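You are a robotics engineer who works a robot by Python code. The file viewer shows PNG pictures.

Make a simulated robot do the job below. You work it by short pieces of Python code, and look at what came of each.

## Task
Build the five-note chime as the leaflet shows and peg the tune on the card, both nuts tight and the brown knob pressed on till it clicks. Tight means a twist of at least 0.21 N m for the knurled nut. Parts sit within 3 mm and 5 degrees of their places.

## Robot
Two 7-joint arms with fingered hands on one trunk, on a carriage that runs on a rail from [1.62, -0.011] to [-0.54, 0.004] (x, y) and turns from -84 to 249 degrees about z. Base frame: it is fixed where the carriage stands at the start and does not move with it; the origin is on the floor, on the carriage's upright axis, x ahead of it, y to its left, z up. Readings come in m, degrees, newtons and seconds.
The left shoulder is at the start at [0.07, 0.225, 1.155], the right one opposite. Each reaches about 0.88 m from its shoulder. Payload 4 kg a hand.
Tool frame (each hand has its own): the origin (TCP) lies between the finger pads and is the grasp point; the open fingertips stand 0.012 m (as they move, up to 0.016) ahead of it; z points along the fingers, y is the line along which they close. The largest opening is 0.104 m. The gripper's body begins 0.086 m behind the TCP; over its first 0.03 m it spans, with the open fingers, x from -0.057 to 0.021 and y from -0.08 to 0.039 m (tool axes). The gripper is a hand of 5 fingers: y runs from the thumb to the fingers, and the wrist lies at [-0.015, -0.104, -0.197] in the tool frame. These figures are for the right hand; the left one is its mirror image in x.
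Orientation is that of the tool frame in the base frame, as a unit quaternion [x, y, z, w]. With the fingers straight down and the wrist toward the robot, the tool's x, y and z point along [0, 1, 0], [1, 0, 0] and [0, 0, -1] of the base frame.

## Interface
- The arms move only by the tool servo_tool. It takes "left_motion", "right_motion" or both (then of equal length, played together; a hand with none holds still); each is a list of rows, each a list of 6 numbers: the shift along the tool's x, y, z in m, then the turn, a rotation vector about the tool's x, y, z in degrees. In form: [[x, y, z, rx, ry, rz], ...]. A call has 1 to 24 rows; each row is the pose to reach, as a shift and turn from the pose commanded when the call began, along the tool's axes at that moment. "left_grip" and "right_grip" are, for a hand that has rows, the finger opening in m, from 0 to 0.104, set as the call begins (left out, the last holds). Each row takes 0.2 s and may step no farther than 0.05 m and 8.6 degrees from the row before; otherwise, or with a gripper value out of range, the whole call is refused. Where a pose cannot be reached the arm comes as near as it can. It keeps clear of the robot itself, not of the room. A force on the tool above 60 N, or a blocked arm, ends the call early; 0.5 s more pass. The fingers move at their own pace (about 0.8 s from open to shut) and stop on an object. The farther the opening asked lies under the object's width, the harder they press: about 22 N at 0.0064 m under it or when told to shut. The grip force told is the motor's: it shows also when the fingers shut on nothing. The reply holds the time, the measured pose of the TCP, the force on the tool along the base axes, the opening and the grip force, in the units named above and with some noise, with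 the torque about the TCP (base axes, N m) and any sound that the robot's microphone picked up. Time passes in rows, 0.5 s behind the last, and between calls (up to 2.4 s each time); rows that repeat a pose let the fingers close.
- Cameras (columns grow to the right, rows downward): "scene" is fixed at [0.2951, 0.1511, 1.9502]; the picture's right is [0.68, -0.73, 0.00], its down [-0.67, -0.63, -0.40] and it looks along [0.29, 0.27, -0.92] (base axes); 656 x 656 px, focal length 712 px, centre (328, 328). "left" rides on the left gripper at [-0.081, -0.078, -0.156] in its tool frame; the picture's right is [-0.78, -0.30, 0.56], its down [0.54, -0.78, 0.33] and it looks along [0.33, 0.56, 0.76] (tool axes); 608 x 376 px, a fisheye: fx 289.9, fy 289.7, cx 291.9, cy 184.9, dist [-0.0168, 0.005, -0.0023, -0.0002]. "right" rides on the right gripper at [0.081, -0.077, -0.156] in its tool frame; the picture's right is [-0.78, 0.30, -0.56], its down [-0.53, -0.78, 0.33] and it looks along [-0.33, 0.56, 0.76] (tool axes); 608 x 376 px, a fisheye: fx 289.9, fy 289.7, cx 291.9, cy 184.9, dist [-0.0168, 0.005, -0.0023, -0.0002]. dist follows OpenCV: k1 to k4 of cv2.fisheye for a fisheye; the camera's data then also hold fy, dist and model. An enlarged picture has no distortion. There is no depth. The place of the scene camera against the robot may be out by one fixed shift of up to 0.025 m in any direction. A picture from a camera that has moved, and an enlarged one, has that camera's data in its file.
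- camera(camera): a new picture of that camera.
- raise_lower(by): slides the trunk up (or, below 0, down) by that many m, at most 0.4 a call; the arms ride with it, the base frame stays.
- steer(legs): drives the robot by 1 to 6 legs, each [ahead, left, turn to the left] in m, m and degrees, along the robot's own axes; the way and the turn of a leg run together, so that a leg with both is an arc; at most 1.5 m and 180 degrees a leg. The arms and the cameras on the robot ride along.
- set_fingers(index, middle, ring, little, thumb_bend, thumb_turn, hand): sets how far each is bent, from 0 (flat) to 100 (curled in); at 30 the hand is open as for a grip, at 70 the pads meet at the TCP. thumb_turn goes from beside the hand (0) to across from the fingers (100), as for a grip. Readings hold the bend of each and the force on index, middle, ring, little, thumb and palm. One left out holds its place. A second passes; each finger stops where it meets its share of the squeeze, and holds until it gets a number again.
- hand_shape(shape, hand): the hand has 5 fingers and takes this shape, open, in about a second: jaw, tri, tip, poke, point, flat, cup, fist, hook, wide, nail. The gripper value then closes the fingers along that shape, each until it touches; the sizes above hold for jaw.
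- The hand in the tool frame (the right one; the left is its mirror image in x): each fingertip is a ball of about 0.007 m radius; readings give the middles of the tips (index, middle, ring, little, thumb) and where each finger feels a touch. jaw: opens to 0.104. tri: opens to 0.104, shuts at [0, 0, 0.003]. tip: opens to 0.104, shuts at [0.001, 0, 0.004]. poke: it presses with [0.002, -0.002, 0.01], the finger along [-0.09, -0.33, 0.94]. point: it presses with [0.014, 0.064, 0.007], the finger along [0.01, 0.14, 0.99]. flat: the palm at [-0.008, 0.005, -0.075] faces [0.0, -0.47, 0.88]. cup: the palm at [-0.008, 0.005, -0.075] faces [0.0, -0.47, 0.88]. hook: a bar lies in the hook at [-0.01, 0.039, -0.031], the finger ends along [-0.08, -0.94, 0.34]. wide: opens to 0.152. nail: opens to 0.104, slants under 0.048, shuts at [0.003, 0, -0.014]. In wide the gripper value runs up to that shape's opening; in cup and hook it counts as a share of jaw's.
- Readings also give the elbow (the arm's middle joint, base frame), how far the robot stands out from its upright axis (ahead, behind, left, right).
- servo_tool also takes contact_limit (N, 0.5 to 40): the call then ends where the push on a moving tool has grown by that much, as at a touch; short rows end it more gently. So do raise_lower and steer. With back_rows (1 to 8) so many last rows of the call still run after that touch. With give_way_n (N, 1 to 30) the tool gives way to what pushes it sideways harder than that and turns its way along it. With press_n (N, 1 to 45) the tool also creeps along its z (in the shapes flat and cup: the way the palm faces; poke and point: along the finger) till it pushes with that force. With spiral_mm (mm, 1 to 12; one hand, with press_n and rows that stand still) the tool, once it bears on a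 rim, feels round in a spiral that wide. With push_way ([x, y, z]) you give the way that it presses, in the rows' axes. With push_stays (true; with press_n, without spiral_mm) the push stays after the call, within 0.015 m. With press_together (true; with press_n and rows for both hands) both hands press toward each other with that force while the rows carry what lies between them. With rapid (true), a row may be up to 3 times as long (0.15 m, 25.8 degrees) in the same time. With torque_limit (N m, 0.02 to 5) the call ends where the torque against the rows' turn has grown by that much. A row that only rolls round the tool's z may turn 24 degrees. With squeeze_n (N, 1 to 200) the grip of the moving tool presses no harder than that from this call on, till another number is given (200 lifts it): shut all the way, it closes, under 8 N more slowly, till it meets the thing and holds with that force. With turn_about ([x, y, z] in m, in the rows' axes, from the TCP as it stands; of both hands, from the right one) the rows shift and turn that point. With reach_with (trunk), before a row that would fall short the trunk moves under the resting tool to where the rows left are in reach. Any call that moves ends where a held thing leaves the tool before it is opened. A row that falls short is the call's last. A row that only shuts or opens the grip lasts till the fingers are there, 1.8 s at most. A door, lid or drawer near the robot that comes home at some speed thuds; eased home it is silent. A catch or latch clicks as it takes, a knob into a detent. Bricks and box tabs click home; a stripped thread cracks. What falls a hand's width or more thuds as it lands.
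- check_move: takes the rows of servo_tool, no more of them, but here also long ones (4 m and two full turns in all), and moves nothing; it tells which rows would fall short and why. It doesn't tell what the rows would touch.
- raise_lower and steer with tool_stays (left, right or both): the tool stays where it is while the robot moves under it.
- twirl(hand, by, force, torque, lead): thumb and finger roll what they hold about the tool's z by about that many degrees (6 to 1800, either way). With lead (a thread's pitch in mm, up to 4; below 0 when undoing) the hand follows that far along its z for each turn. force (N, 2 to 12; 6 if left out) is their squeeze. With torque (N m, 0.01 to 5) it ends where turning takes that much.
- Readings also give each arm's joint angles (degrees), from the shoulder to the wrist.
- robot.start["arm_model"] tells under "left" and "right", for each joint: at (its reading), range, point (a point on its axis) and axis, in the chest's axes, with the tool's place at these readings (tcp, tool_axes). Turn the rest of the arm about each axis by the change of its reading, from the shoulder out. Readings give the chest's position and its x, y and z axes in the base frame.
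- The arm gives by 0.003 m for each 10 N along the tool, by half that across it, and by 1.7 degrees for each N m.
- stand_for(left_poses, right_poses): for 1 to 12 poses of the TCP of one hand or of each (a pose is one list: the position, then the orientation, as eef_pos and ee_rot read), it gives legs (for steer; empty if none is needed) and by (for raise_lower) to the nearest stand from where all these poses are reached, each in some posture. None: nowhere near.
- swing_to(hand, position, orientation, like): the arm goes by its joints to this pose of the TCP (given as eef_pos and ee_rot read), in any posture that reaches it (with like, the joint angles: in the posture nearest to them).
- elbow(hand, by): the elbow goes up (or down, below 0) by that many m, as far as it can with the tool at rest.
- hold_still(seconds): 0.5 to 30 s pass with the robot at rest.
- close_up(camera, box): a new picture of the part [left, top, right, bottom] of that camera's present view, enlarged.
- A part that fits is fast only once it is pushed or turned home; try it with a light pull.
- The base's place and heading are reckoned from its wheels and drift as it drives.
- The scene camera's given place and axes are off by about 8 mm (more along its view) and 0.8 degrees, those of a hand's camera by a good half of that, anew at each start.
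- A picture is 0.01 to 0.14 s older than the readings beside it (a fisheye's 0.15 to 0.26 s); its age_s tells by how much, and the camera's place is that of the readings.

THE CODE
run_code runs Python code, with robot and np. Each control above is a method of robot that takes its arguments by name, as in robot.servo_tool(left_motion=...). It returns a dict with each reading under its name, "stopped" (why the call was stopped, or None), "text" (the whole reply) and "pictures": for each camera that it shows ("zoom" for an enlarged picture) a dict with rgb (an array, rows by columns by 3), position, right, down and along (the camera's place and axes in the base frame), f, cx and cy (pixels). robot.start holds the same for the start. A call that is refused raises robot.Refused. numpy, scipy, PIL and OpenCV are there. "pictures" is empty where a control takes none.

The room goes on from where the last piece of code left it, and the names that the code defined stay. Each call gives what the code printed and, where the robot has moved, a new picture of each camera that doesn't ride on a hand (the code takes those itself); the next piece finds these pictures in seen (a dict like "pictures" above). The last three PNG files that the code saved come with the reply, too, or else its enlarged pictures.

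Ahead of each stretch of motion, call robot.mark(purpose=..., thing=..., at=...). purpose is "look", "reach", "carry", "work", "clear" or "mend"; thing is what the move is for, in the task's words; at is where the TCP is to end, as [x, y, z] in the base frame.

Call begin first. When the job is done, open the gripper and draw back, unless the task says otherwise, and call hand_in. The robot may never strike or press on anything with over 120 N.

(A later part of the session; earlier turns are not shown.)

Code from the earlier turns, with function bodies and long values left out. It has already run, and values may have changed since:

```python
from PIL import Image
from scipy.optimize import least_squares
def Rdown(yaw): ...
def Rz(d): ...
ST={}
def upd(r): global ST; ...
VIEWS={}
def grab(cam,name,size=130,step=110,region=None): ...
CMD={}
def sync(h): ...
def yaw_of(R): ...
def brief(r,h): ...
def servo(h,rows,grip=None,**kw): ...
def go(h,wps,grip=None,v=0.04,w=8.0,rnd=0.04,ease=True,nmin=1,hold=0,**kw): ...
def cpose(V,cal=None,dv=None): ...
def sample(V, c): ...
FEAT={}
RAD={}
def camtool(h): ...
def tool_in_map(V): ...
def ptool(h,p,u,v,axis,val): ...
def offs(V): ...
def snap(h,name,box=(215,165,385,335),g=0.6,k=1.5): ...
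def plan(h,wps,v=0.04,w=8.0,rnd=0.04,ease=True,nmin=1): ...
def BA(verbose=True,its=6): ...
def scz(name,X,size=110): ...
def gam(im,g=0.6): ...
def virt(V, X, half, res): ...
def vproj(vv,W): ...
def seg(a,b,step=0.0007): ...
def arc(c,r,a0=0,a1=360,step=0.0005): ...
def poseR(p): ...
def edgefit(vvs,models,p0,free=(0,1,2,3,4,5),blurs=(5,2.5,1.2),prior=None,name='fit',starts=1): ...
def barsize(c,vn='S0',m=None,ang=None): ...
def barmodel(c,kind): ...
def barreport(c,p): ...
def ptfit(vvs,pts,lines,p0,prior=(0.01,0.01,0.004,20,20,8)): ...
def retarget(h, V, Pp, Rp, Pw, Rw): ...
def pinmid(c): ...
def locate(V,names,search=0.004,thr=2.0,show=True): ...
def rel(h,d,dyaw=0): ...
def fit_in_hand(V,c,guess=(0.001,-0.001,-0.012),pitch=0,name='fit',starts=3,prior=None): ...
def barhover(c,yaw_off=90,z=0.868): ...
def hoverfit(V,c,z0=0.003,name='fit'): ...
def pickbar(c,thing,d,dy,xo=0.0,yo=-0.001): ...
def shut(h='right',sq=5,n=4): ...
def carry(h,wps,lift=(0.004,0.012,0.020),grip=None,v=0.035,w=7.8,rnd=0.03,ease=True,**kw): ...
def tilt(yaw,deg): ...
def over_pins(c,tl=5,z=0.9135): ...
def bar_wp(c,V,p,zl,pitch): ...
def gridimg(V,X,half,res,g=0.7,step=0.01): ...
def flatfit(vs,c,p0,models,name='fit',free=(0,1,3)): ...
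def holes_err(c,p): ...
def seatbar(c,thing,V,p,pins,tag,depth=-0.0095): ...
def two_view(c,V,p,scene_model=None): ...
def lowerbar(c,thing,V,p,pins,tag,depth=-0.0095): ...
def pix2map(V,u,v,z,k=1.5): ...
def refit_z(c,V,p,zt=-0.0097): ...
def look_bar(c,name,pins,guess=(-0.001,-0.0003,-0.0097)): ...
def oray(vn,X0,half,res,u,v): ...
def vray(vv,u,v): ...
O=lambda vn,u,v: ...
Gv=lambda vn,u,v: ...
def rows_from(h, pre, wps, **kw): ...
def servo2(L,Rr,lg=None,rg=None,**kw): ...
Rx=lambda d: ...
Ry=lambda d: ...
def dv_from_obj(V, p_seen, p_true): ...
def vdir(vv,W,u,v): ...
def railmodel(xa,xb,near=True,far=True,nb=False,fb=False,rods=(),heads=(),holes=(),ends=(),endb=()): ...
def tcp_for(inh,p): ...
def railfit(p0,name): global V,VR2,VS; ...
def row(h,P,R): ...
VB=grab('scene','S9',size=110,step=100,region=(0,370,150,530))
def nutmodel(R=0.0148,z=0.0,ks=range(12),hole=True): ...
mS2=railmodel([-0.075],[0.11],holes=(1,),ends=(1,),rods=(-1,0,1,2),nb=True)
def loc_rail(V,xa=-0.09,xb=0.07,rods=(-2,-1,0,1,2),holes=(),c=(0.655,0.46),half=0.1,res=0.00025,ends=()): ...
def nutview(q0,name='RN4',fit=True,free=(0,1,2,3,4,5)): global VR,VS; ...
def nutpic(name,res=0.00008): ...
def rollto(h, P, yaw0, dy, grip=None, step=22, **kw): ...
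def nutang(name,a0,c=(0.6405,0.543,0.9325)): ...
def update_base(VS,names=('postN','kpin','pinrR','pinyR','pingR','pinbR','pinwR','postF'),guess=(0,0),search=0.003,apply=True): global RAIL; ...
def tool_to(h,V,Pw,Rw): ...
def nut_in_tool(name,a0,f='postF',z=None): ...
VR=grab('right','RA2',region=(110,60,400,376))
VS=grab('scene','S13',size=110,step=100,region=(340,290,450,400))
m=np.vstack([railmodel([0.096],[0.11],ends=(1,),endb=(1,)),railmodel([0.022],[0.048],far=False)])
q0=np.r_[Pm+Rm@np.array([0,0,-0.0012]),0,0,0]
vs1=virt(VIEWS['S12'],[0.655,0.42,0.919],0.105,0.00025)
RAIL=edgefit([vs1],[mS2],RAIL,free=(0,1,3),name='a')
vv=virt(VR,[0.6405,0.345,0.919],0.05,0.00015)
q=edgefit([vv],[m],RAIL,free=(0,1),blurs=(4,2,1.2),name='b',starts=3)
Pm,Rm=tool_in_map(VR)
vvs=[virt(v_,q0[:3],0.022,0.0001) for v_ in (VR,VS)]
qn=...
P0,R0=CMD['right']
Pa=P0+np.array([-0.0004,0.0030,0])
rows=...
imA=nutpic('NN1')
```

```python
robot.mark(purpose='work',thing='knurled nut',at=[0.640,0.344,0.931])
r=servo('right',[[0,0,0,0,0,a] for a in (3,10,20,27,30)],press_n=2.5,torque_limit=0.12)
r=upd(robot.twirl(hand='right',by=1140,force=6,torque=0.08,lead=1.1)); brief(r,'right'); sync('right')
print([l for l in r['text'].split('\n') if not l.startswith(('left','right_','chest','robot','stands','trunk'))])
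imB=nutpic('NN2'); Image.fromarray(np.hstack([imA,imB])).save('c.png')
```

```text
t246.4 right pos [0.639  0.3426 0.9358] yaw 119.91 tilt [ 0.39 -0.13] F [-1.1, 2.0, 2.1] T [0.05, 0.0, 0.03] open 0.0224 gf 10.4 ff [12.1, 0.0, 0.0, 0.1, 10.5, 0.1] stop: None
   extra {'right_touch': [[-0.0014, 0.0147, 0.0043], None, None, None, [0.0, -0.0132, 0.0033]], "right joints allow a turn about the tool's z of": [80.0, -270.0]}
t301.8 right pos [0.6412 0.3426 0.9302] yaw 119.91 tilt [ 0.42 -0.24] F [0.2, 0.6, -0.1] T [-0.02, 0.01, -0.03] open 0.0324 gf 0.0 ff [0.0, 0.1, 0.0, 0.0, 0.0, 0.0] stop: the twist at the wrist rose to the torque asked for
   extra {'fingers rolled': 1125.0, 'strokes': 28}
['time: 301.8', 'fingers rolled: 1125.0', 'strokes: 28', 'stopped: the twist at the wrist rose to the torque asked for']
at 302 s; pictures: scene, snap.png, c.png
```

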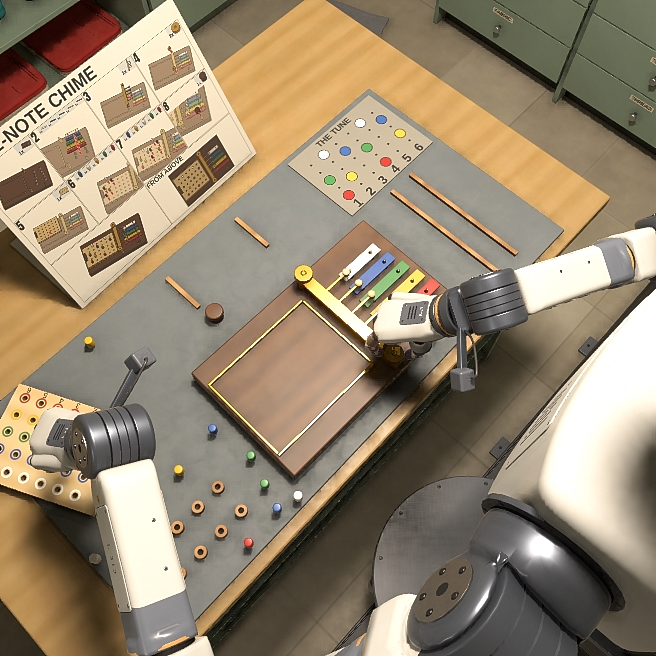

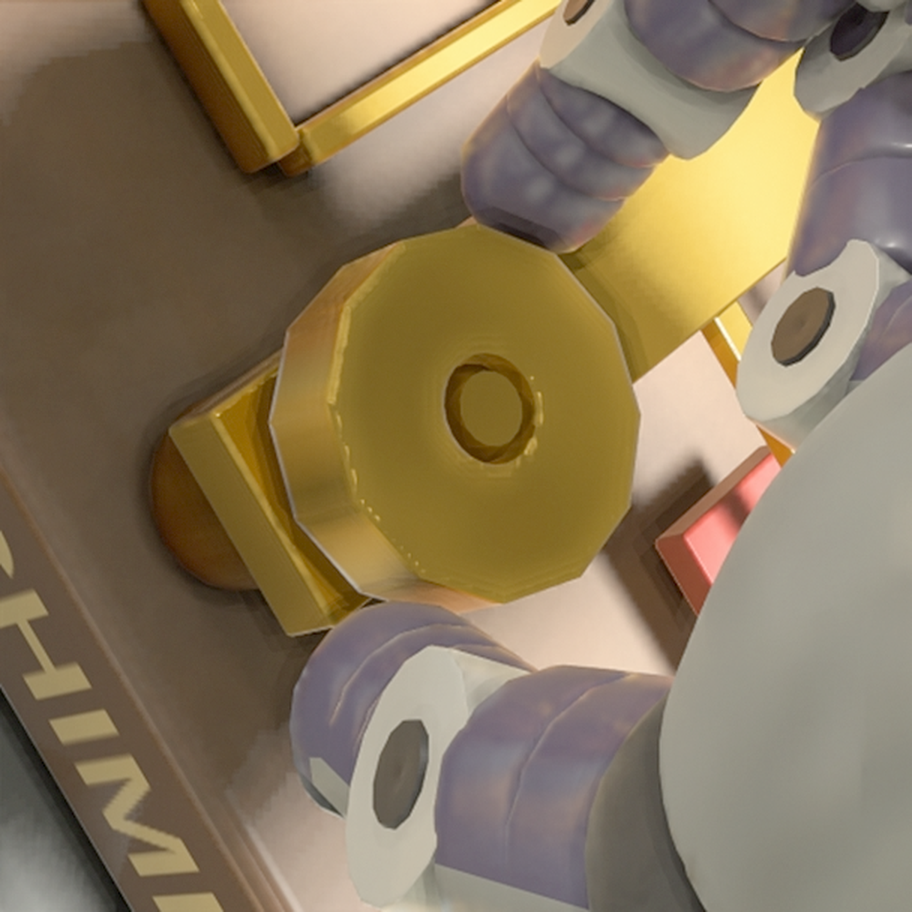

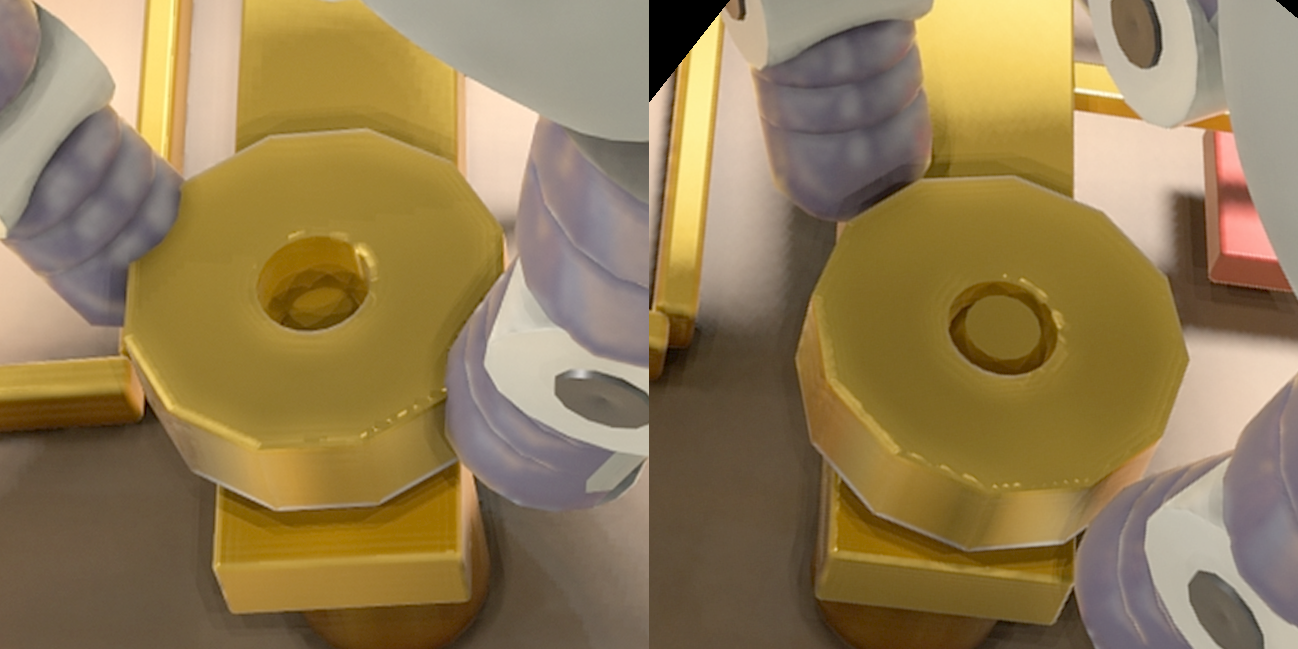

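```python
def nutfit(name,a0,f='postN',free=(0,1,2,3)):
    v_=snap('right',name,[235,195,335,295]); v_['dv']=np.zeros(6); Pm,Rm=tool_in_map(v_)
    c=Pm+Rm@np.array([0,0,-0.0015])
    q=edgefit([virt(v_,c-[0,0,0.002],0.025,0.0001)],[nutmodel(0.0151,hole=False)],np.r_[c,a0,0,0],free=free,blurs=(10,5,2,1.2),starts=5,name='c')
    print('nut in tool',Rm.T@(q[:3]-Pm),'yaw',yaw_of(Rm),'nut angle',q[3]%30); return q
q=nutfit('NN3',5); print(ST['right_fingertips'])
```

```text
fit [0.6409 0.3442 0.9327] [11.06  0.    0.  ] score 4.97
nut in tool [ 0.0011  0.0013 -0.0009] yaw 120.05816272030675 nut angle 11.057355826845534
[[0.0024, 0.0237, 0.0043], [-0.0093, -0.003, -0.0515], [-0.0253, -0.0061, -0.06], [-0.0374, -0.0077, -0.0641], [-0.0032, -0.0229, 0.0029]]
at 302 s; pictures: snap.png, c.png
```

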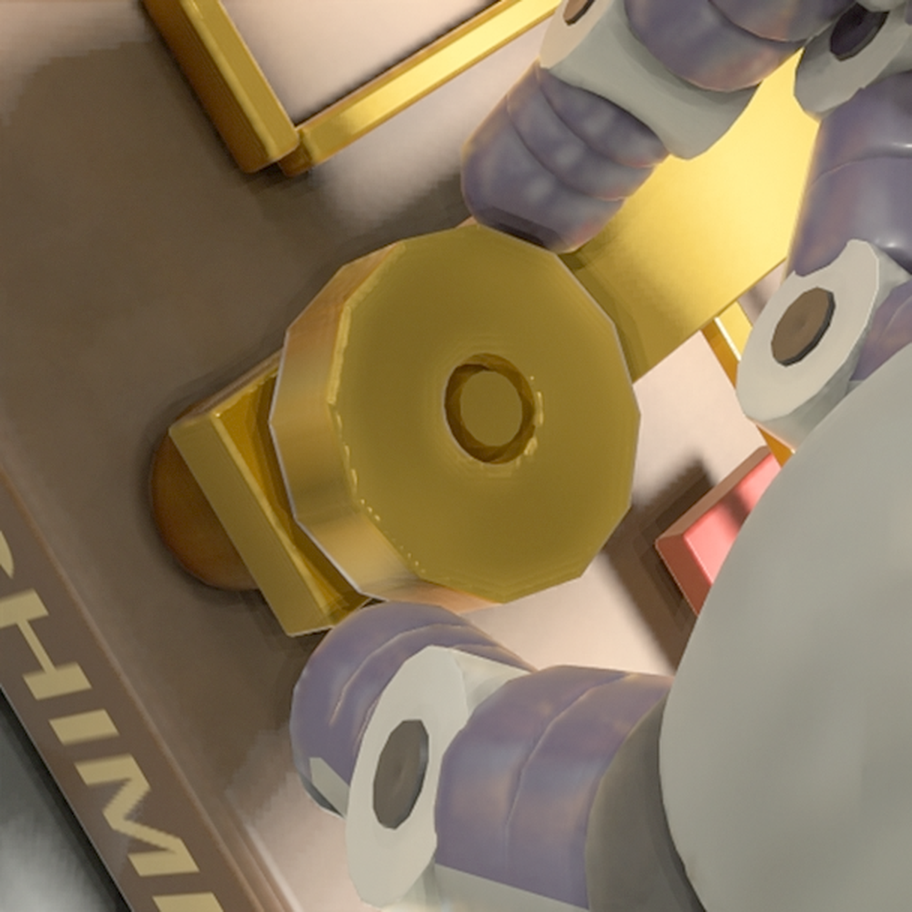

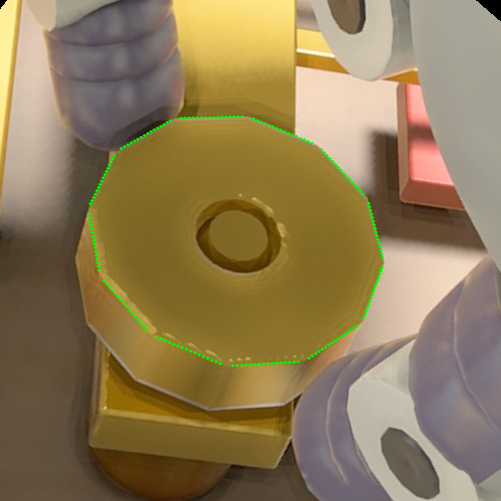

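```python
r=upd(robot.twirl(hand='right',by=120,force=12,torque=0.28,lead=0.3)); brief(r,'right'); sync('right')
print([l for l in r['text'].split('\n') if not l.startswith(('left','right_','chest','robot','stands','trunk'))])
q=nutfit('NN4',5); print(ST['right_fingertips'])
```

```text
t327.2 right pos [0.6402 0.3462 0.9284] yaw 111.21 tilt [1.11 0.32] F [-0.3, 0.6, 2.8] T [0.06, 0.02, 0.05] open 0.0389 gf 0.0 ff [2.9, 0.0, 0.1, 0.0, 0.0, 0.1] stop: None
   extra {'left_mean force': [-0.17, 0.04, -0.21], 'right_mean force': [-0.32, -0.27, 2.76], 'right_touch': [[0.0016, 0.0291, 0.0117], None, None, None, None], 'fingers rolled': 120.0, 'strokes': 4}
['time: 327.2', 'fingers rolled: 120.0', 'strokes: 4']
fit [0.64   0.3429 0.9325] [0.83 0.   0.  ] score 4.51
nut in tool [ 0.0028 -0.0017 -0.0039] yaw 111.33694872869825 nut angle 0.8290253700508559
[[-0.0015, 0.0273, 0.0043], [-0.0079, -0.0047, -0.0471], [-0.0249, -0.0069, -0.0555], [-0.0362, -0.0092, -0.0619], [-0.001, -0.0258, 0.0027]]
at 327 s; pictures: scene, snap.png, c.png
```

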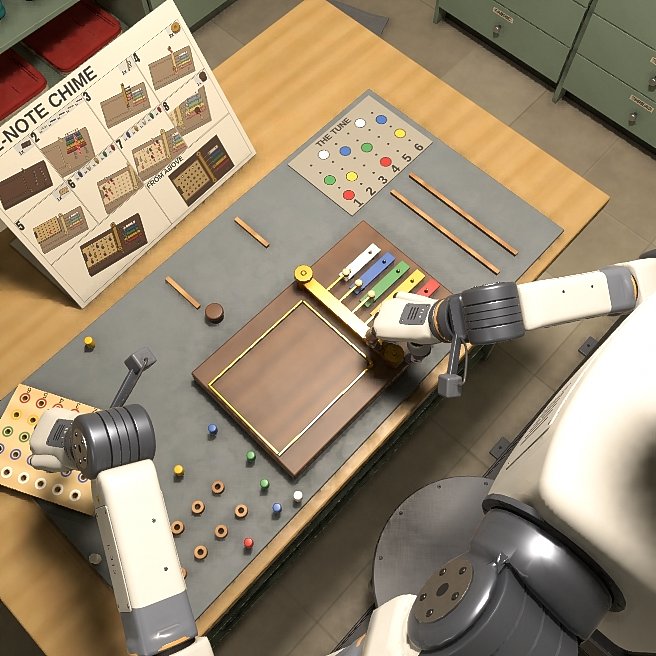

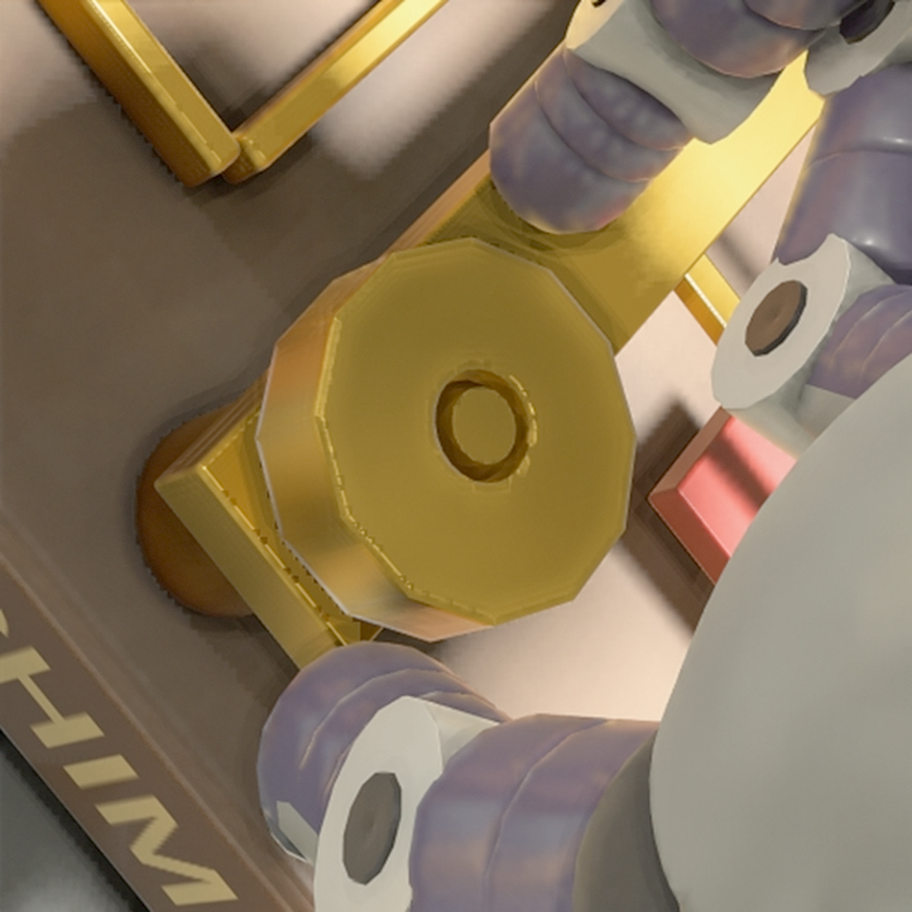

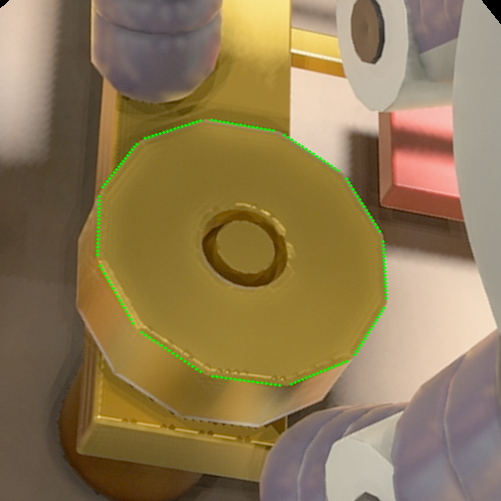

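```python
v_=VIEWS['NN4']
Rw=Rdown(150.9); Pw=q[:3]-Rw@np.array([0.002,-0.001,-0.0012])
Pa,Ra=tool_to('right',v_,Pw,Rw); print(Pa,CMD['right'][0])
robot.mark(purpose='work',thing='knurled nut',at=[float(x) for x in Pa])
P0,R0=CMD['right']
r=go('right',[(P0+np.array([0,0,0.003]),R0),(Pa,Ra)],grip=0.042,v=0.004,w=8,rnd=0.001,ease='go',squeeze_n=200)
q=nutfit('NN5',1); print(ST['right_fingertips'])
```

```text
[0.6383 0.3457 0.9311] [0.6402 0.3462 0.9284]
t329.3 right pos [0.6392 0.3463 0.9304] yaw 150.51 tilt [0.1  0.06] F [-0.1, 0.9, 0.6] T [0.01, 0.01, 0.01] open 0.0422 gf 0.0 ff [0.0, 0.0, 0.0, 0.1, 0.0, 0.0] stop: None
   extra {"right joints allow a turn about the tool's z of": [110.0, -230.0]}
fit [0.6416 0.344  0.9317] [1.34 0.   0.  ] score 4.02
nut in tool [ 0.0026 -0.0008 -0.001 ] yaw 150.6187358688196 nut angle 1.3446930975436684
[[0.0004, 0.028, 0.004], [-0.0079, -0.0047, -0.0471], [-0.0249, -0.0069, -0.0555], [-0.0362, -0.0092, -0.0619], [0.0001, -0.0287, 0.0024]]
at 329 s; pictures: scene, snap.png, c.png
```

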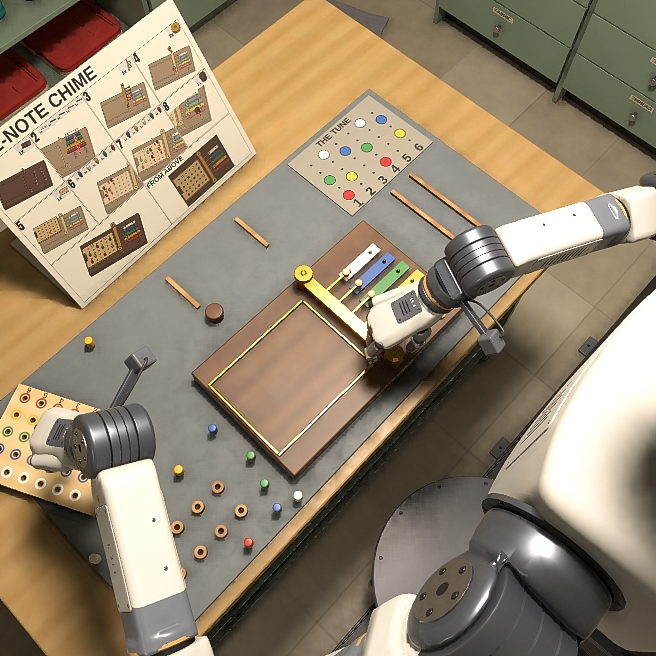

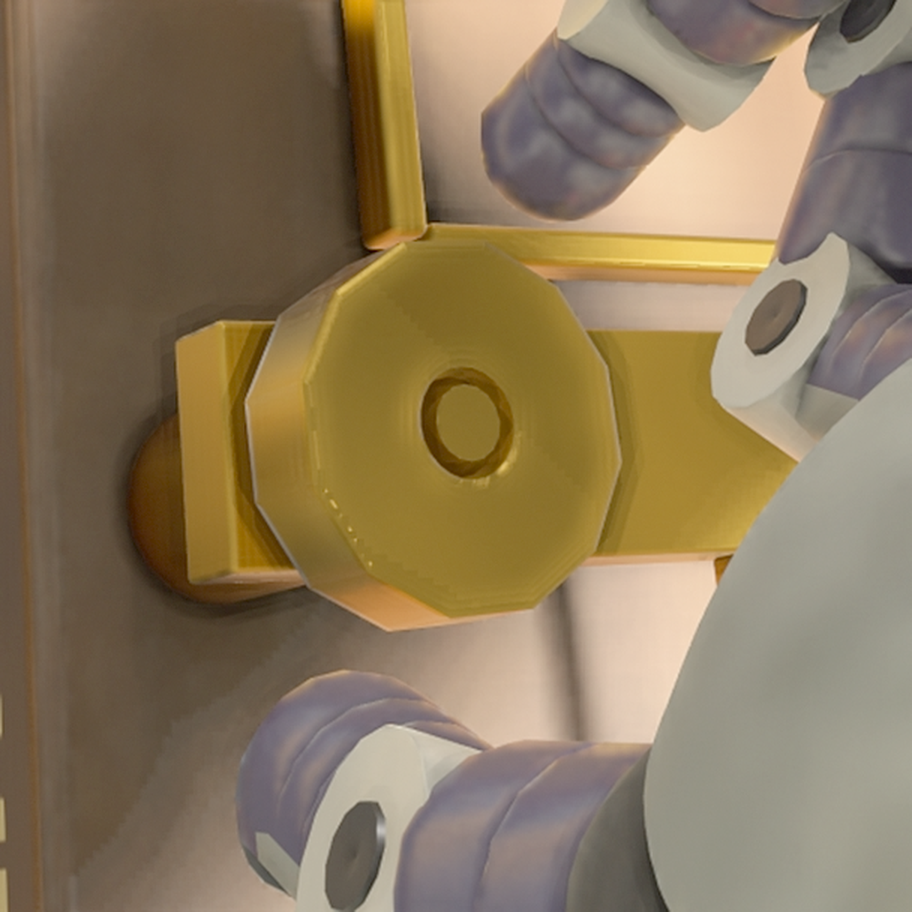

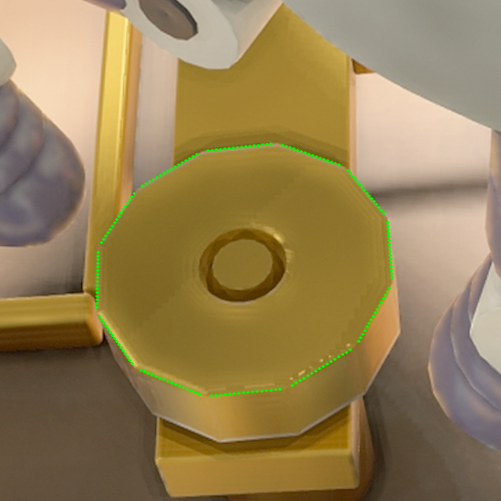

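```python
r=servo('right',[[0.0008,0,0,0,0,0]]*4,grip=0.0,squeeze_n=200)
print(r['right_fingertips'])
def about(c,a):
    c=np.array(c); return np.r_[c-Rz(a)@c,0,0,a]
rows=[about((0.0018,-0.0008,0),a) for a in np.r_[1.5,4,6.5,9,11,13,15,16.5,18]]
r=servo('right',rows,torque_limit=0.26)
print(r['right_fingertips'],r['right_torque'],[l for l in r['text'].split('\n') if 'sound' in l or 'stop' in l or 'hear' in l])
q=nutfit('NN6',1)
```

```text
t331.3 right pos [0.6387 0.3448 0.9292] yaw 151.02 tilt [0.1  0.06] F [-0.2, 0.1, 0.1] T [-0.01, 0.0, 0.01] open 0.021 gf 22.2 ff [21.0, 0.1, 0.0, 0.0, 20.5, 0.0] stop: None
   extra {'left_mean force': [-0.23, 0.44, -0.1], 'right_mean force': [-0.28, 0.98, -0.02], 'right_touch': [[0.0004, 0.0121, 0.0043], None, None, None, [0.0005, -0.0156, 0.0024]], "right joints allow a turn about the tool's z of": [110.0, -230.0]}
[[0.0, 0.017, 0.0041], [-0.0079, -0.0035, -0.0548], [-0.0253, -0.0067, -0.0621], [-0.0365, -0.0084, -0.0677], [0.0006, -0.0198, 0.0019]]
t334.0 right pos [0.6394 0.3461 0.9308] yaw 133.07 tilt [0.13 0.3 ] F [0.0, -0.3, 0.0] T [0.0, 0.02, 0.12] open 0.0206 gf 21.5 ff [20.5, 0.0, 0.0, 0.0, 20.1, 0.0] stop: None
   extra {'right_touch': [[0.0018, 0.0127, 0.0032], None, None, None, [-0.0007, -0.0167, 0.0019]], "right joints allow a turn about the tool's z of": [90.0, -250.0]}
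[[0.0034, 0.0156, 0.0047], [-0.0081, -0.0024, -0.0582], [-0.0249, -0.0044, -0.0656], [-0.0368, -0.0048, -0.0715], [-0.0019, -0.0203, 0.0018]] [0.0, 0.02, 0.12] []
fit [0.641  0.3449 0.9329] [0.46 0.   0.  ] score 3.76
nut in tool [ 0.0013 -0.0019 -0.0011] yaw 133.06863239999 nut angle 0.4603097185168239
at 334 s; pictures: scene, snap.png, c.png
```

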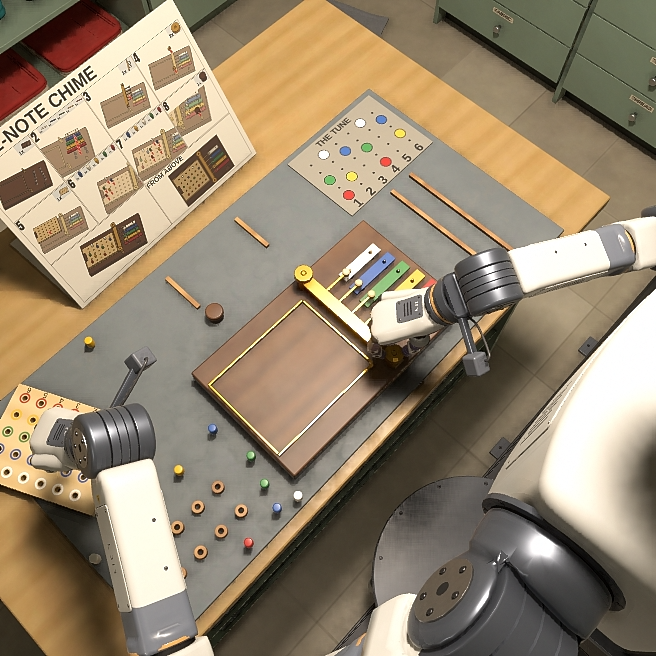

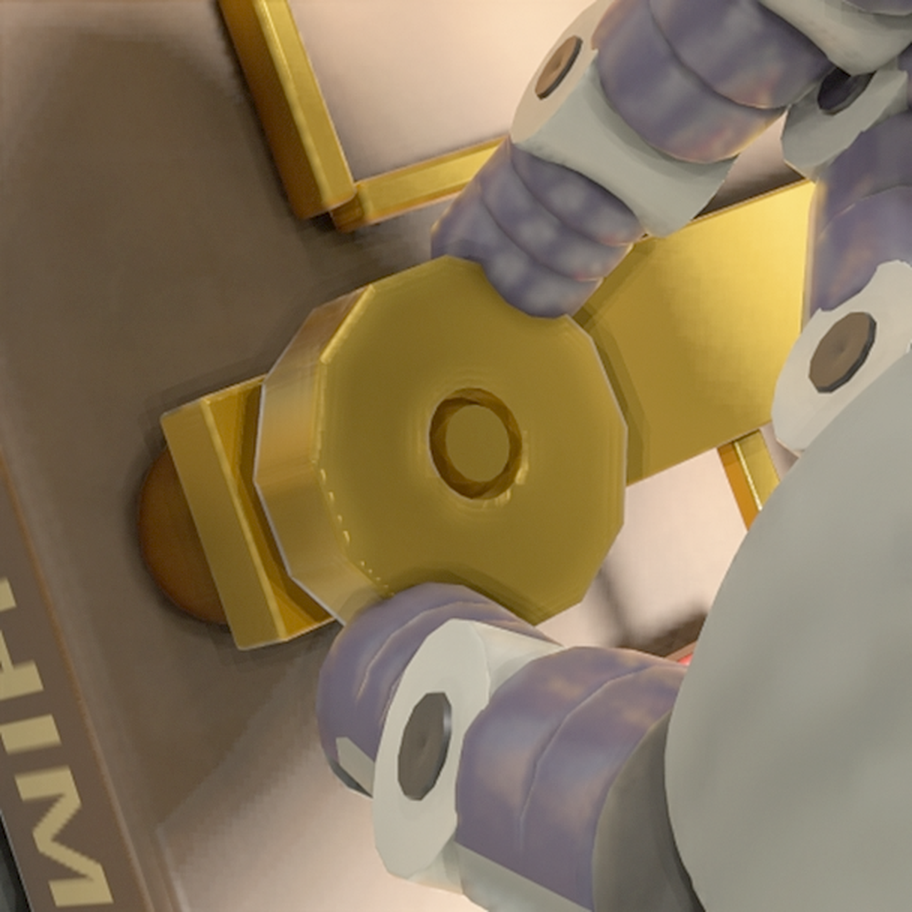

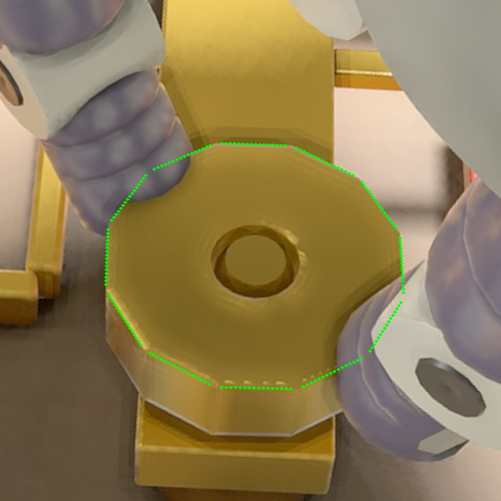

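```python
rows=[about((0.0013,-0.0015,0),a) for a in np.r_[1.5,4,6.5,9,11,13,15,16.5]]
r=servo('right',rows,torque_limit=0.15)
print(r['right_fingertips'],r['right_torque'],[l for l in r['text'].split('\n') if 'sound' in l or 'stop' in l or 'hear' in l])
q=nutfit('NN7',1)
```

```text
t335.7 right pos [0.6397 0.3475 0.9305] yaw 125.53 tilt [0.   0.36] F [1.1, 1.2, 0.6] T [0.0, 0.0, 0.29] open 0.0195 gf 22.0 ff [23.1, 0.0, 0.0, 0.0, 22.5, 0.0] stop: stopped in row 5 (right hand): the torque grew by the amount asked; the commanded pose is now the measured one
   extra {'right_touch': [[0.0018, 0.0115, 0.0045], None, None, None, [0.0003, -0.0157, 0.0015]], "right joints allow a turn about the tool's z of": [90.0, -260.0], 'stopped in row 5 (right hand)': 'the torque grew by the amount asked; the commanded pose is now the measured one'}
[[0.003, 0.0157, 0.0039], [-0.0081, -0.0024, -0.0582], [-0.0249, -0.0044, -0.0656], [-0.0368, -0.0048, -0.0715], [-0.0013, -0.0197, 0.002]] [0.0, 0.0, 0.29] ['stopped in row 5 (right hand): the torque grew by the amount asked; the commanded pose is now the measured one']
fit [0.6412 0.3435 0.9313] [-1.96  0.    0.  ] score 3.60
nut in tool [ 0.0022 -0.0015 -0.0009] yaw 125.46129437367635 nut angle 28.044531933402503
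at 336 s; pictures: scene, snap.png, c.png
```

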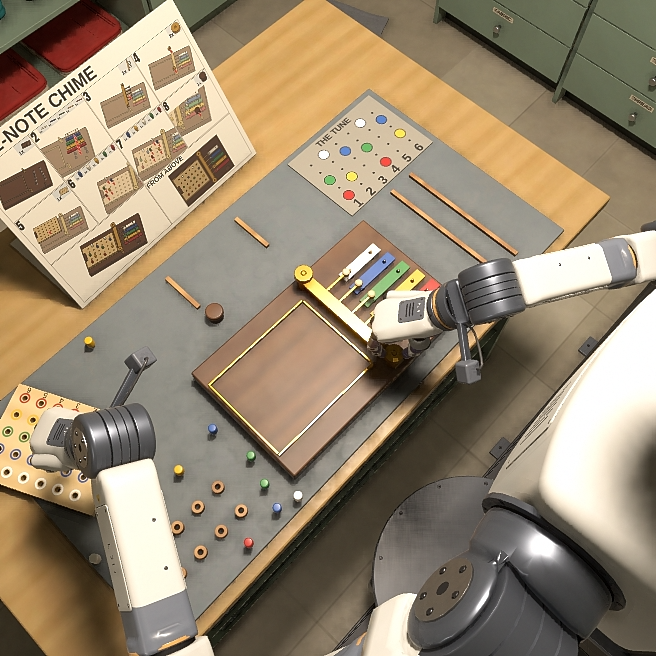

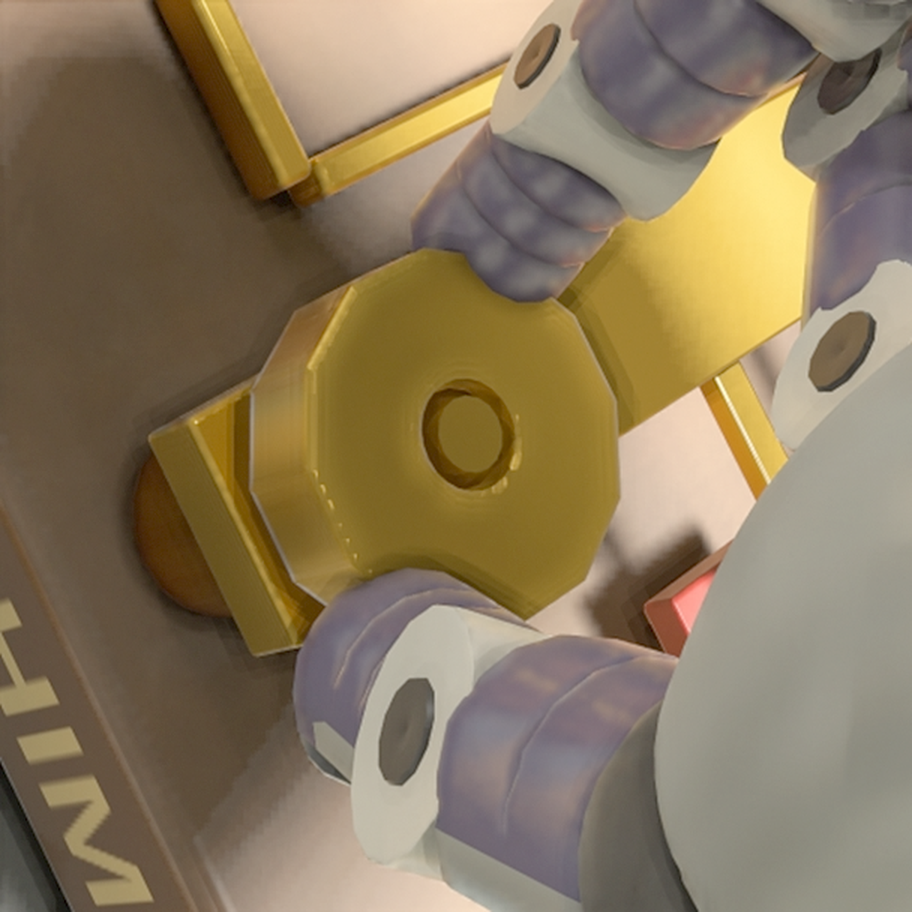

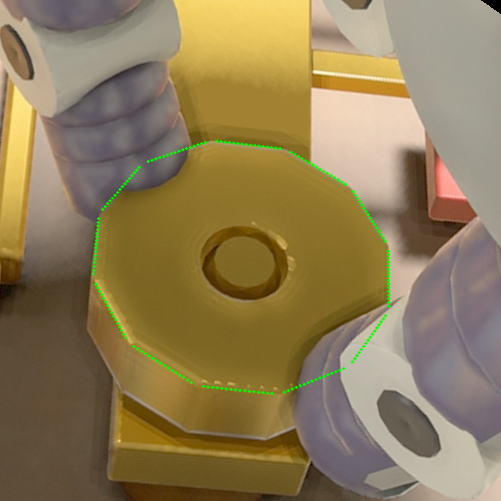

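```python
Pa=np.array([0.6440,0.5381,0.9315])
robot.mark(purpose='reach',thing='knurled nut',at=[float(x) for x in Pa])
P0,R0=CMD['right']
rows=[np.zeros(6),np.zeros(6)]+rows_from('right',(0.003,0.012,0.024),[((0.641,0.38,0.965),130),(Pa+[0,-0.012,0.032],156),(Pa+[0,0,0.016],156.9),(Pa,156.9)],v=0.025,w=6,rnd=0.02)
print(len(rows))
r=servo('right',rows,grip=0.044)
q=nutfit('NF10',7); print(ST['right_fingertips'])
```

```text
18
t340.6 right pos [0.6458 0.5356 0.9315] yaw 156.33 tilt [ 0.06 -0.1 ] F [1.0, 0.0, 0.4] T [-0.02, 0.01, 0.01] open 0.0444 gf 0.0 ff [0.0, 0.0, 0.1, 0.0, 0.1, 0.1] stop: None
   extra {"right joints allow a turn about the tool's z of": [130.0, -150.0]}
fit [0.6452 0.5377 0.9319] [7.14 0.   0.  ] score 5.68
nut in tool [-0.0013  0.0005  0.0007] yaw 156.39274930722033 nut angle 7.137576042060605
[[-0.0004, 0.0287, 0.0041], [-0.0097, -0.004, -0.0469], [-0.0252, -0.0068, -0.0548], [-0.0358, -0.0077, -0.0621], [0.0, -0.0295, 0.0026]]
at 341 s; pictures: scene, snap.png, c.png
```

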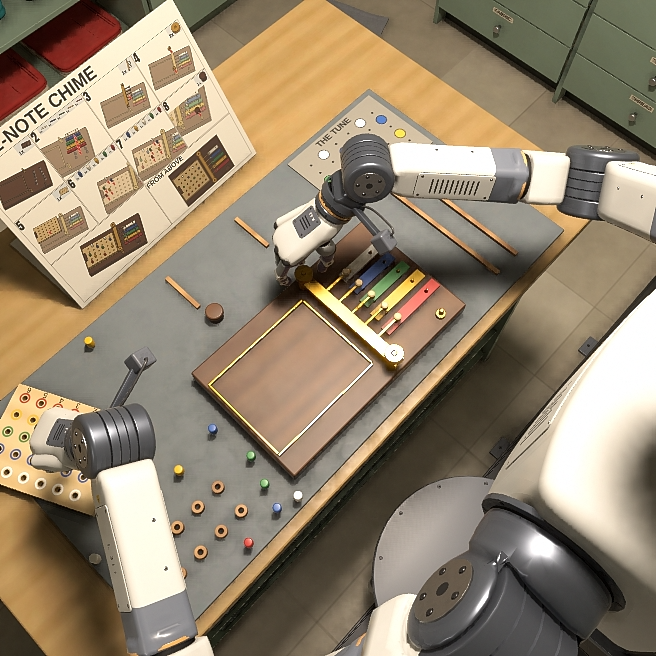

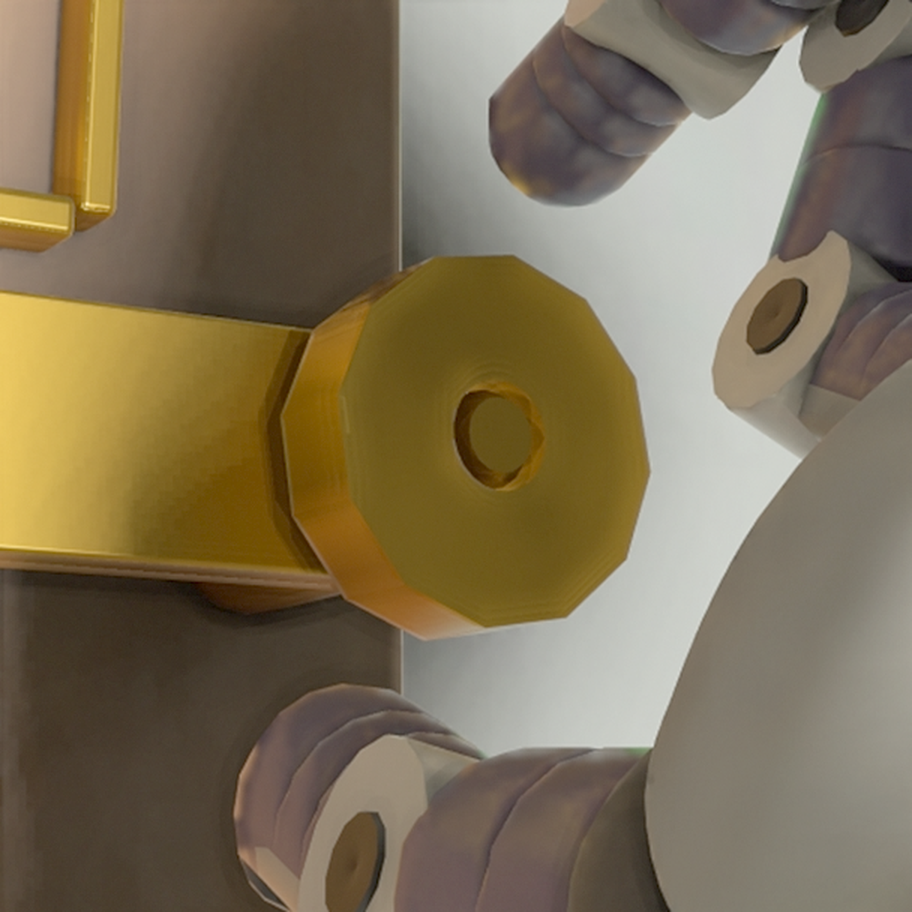

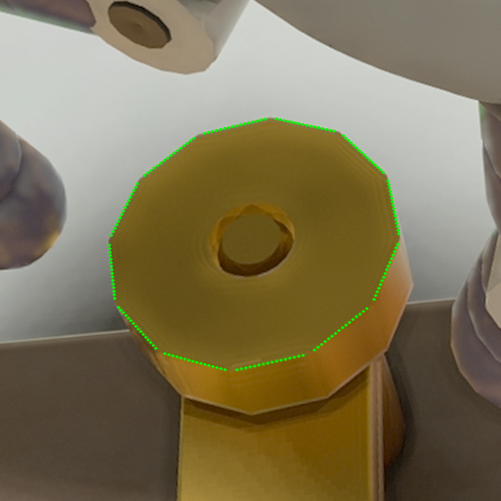

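```python
robot.mark(purpose='work',thing='knurled nut',at=[0.6435,0.536,0.9305])
r=servo('right',[[-0.0027,0.001,0.001,0,0,-0.6]])
q=nutfit('NF11',7)
Pm,Rm=tool_in_map(VIEWS['NF11']); c=Rm.T@(q[:3]-Pm); ray=np.array([-0.44,0.39,0.81]); c2=c+ray*(-0.001-c[2])/0.81*0.6; print(c2)
if abs(c2[0]-0.0018)<0.0011 and abs(c2[1]+0.0008)<0.0015:
    r=servo('right',[[0,0,0,0,0,0]]*3,grip=0.0,squeeze_n=200)
    print(r['right_fingertips'])
    rows=[about((c2[0],-0.001,0),a) for a in np.r_[2,6,10,14,17,19.5,21.5,23.5,25,26.5,28]]
    r=servo('right',rows,torque_limit=0.27)
    print(r['right_fingertips'],r['right_torque'],[l for l in r['text'].split('\n') if 'sound' in l or 'stop' in l or 'hear' in l])
    q=nutfit('NF12',5)
```

```text
t341.2 right pos [0.6455 0.539  0.9313] yaw 157.16 tilt [-0.06  0.1 ] F [0.6, 0.1, 0.4] T [0.01, -0.06, 0.0] open 0.0444 gf 0.1 ff [0.0, 0.0, 0.0, 0.1, 0.0, 0.0] stop: None
   extra {"right joints allow a turn about the tool's z of": [130.0, -150.0]}
fit [0.6465 0.5395 0.9312] [7.78 0.   0.  ] score 5.43
nut in tool [ 0.0006  0.0005 -0.0005] yaw 157.11257921365694 nut angle 7.782490876181834
[ 0.0008  0.0003 -0.0008]
t343.4 right pos [0.644  0.5391 0.9309] yaw 157.16 tilt [-0.06  0.1 ] F [-1.7, -0.5, 0.4] T [-0.01, -0.01, 0.05] open 0.0201 gf 21.8 ff [21.2, 0.0, 0.1, 0.1, 19.8, 0.0] stop: None
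   extra {'left_mean force': [0.01, -0.2, -0.27], 'right_mean force': [-0.99, 0.1, 0.0], 'right_touch': [[0.0001, 0.0132, 0.0049], None, None, None, [-0.0002, -0.015, 0.0027]], "right joints allow a turn about the tool's z of": [130.0, -150.0]}
[[0.0, 0.0173, 0.0041], [-0.0085, -0.0029, -0.056], [-0.0257, -0.0076, -0.0637], [-0.0359, -0.0076, -0.0671], [-0.0019, -0.0189, 0.003]]
t345.5 right pos [0.6439 0.5387 0.9311] yaw 140.06 tilt [0.42 0.19] F [-1.6, 0.3, -0.3] T [0.03, 0.06, 0.25] open 0.0201 gf 22.1 ff [24.9, 0.0, 0.1, 0.0, 23.0, 0.1] stop: stopped in row 7 (right hand): the torque grew by the amount asked; the commanded pose is now the measured one
   extra {'right_touch': [[0.0012, 0.0136, 0.0035], None, None, None, [-0.0028, -0.0148, 0.002]], "right joints allow a turn about the tool's z of": [110.0, -170.0], 'stopped in row 7 (right hand)': 'the torque grew by the amount asked; the commanded pose is now the measured one'}
[[0.0034, 0.0172, 0.0039], [-0.0087, -0.0033, -0.0592], [-0.0255, -0.0034, -0.0658], [-0.0372, -0.0045, -0.0701], [-0.0039, -0.0188, 0.0022]] [0.03, 0.06, 0.25] ['stopped in row 7 (right hand): the torque grew by the amount asked; the commanded pose is now the measured one']
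fit [0.6466 0.5383 0.9315] [7.06 0.   0.  ] score 4.67
nut in tool [-0.0002 -0.0006 -0.0006] yaw 140.02014058856346 nut angle 7.05806783429829
at 346 s; pictures: scene, snap.png, c.png
```

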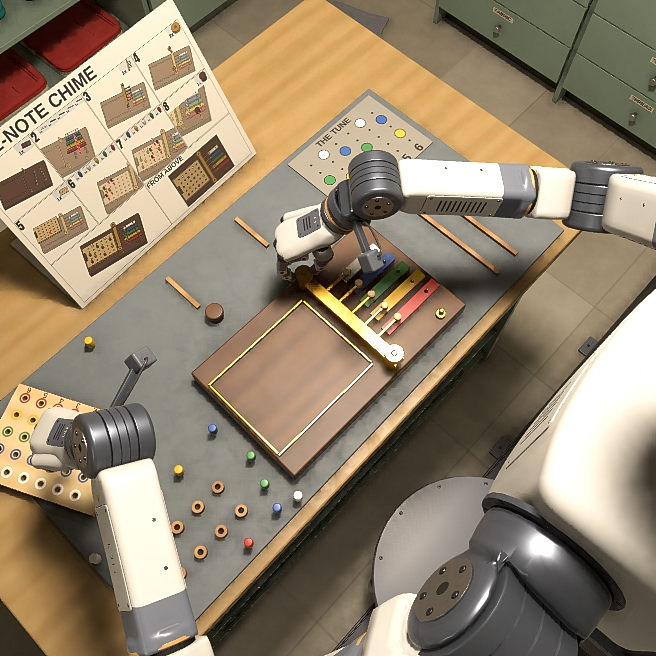

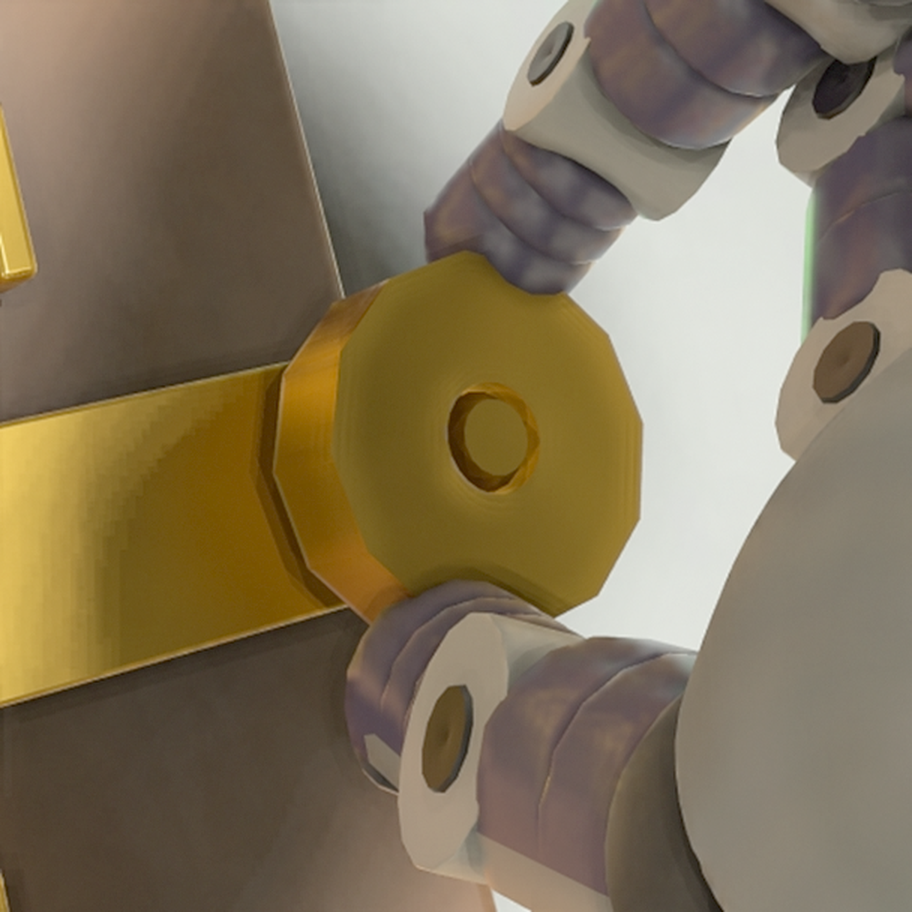

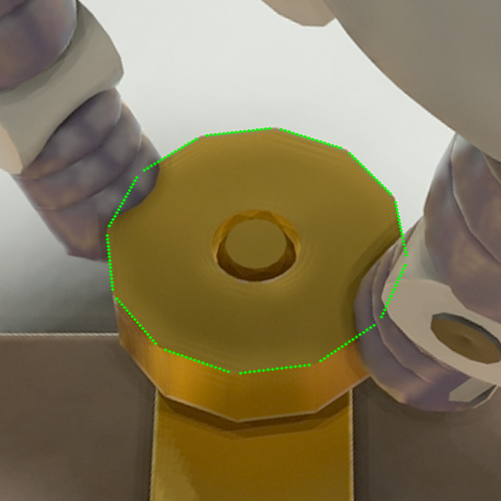

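```python
VL=grab('left','LB1',region=(250,80,608,376))
HN=[k for k in FEAT if k[0]=='h' and len(k)==3]
locate(VL,HN,search=0.004,thr=2.5)
print({k:np.round(FEAT[k],4) for k in HN}, RAD['h00'])
# board frame from the ring centres
A=np.array([[int(k[1])-2.5,2-int(k[2])] for k in HN],float); B=np.array([FEAT[k][:2] for k in HN])
def f_(x): return ((A*x[3])@Rz(x[2])[:2,:2].T+x[:2]-B).ravel()*1000
s=least_squares(f_,[0.19,0.63,115.7,0.028]); print(s.x,np.abs(s.fun).max(), np.mean([FEAT[k][2] for k in HN]))
BOARD=np.r_[s.x[:2],0.8717,s.x[2],0,0]
def objortho(V,p,z,x0,x1,y0,y1,res):
    gx,gy=np.meshgrid(np.arange(x0,x1,res),np.arange(y1,y0,-res))
    W=np.stack([gx,gy,np.full_like(gx,z)],-1)@poseR(p).T+p[:3]
    P,R=cpose(V); return sample(V,(W-P)@R)[0]
Image.fromarray(gam(objortho(VL,BOARD,0,-0.12,0.12,-0.09,0.09,0.0002))).save('a.png')
Image.fromarray(gam(objortho(VB,BOARD,0,-0.12,0.12,-0.09,0.09,0.0002))).save('b.png')
```

```text
LB1 12 tiles 15.2s [0.3463 0.5126 1.1406]
locate {'h04': 0.03, 'h01': 0.14, 'h02': 0.14, 'h21': 0.1, 'h22': 0.03, 'h24': 0.12, 'h31': 0.07, 'h32': 0.03, 'h34': 0.16, 'h51': 0.08, 'h52': 0.04} dv [-3.4 -0.2 -0. ] [-0.3   0.05  0.29]
{'h00': array([0.1687, 0.5486, 0.8717]), 'h04': array([0.2703, 0.5974, 0.8717]), 'h54': array([0.2093, 0.7243, 0.8717]), 'h01': array([0.1942, 0.5609, 0.8716]), 'h02': array([0.2196, 0.573 , 0.8717]), 'h21': array([0.1698, 0.6116, 0.8717]), 'h22': array([0.1951, 0.6238, 0.8717]), 'h24': array([0.2459, 0.6482, 0.8717]), 'h31': array([0.1576, 0.637 , 0.8717]), 'h32': array([0.183 , 0.6492, 0.8717]), 'h34': array([0.2337, 0.6736, 0.8717]), 'h51': array([0.1332, 0.6878, 0.8717]), 'h52': array([0.1585, 0.7   , 0.8717])} 0.0085
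[  0.189    0.6365 115.6595   0.0282] 0.06356799817372472 0.8717083282563345
at 346 s; pictures: sh.png, a.png, b.png
```

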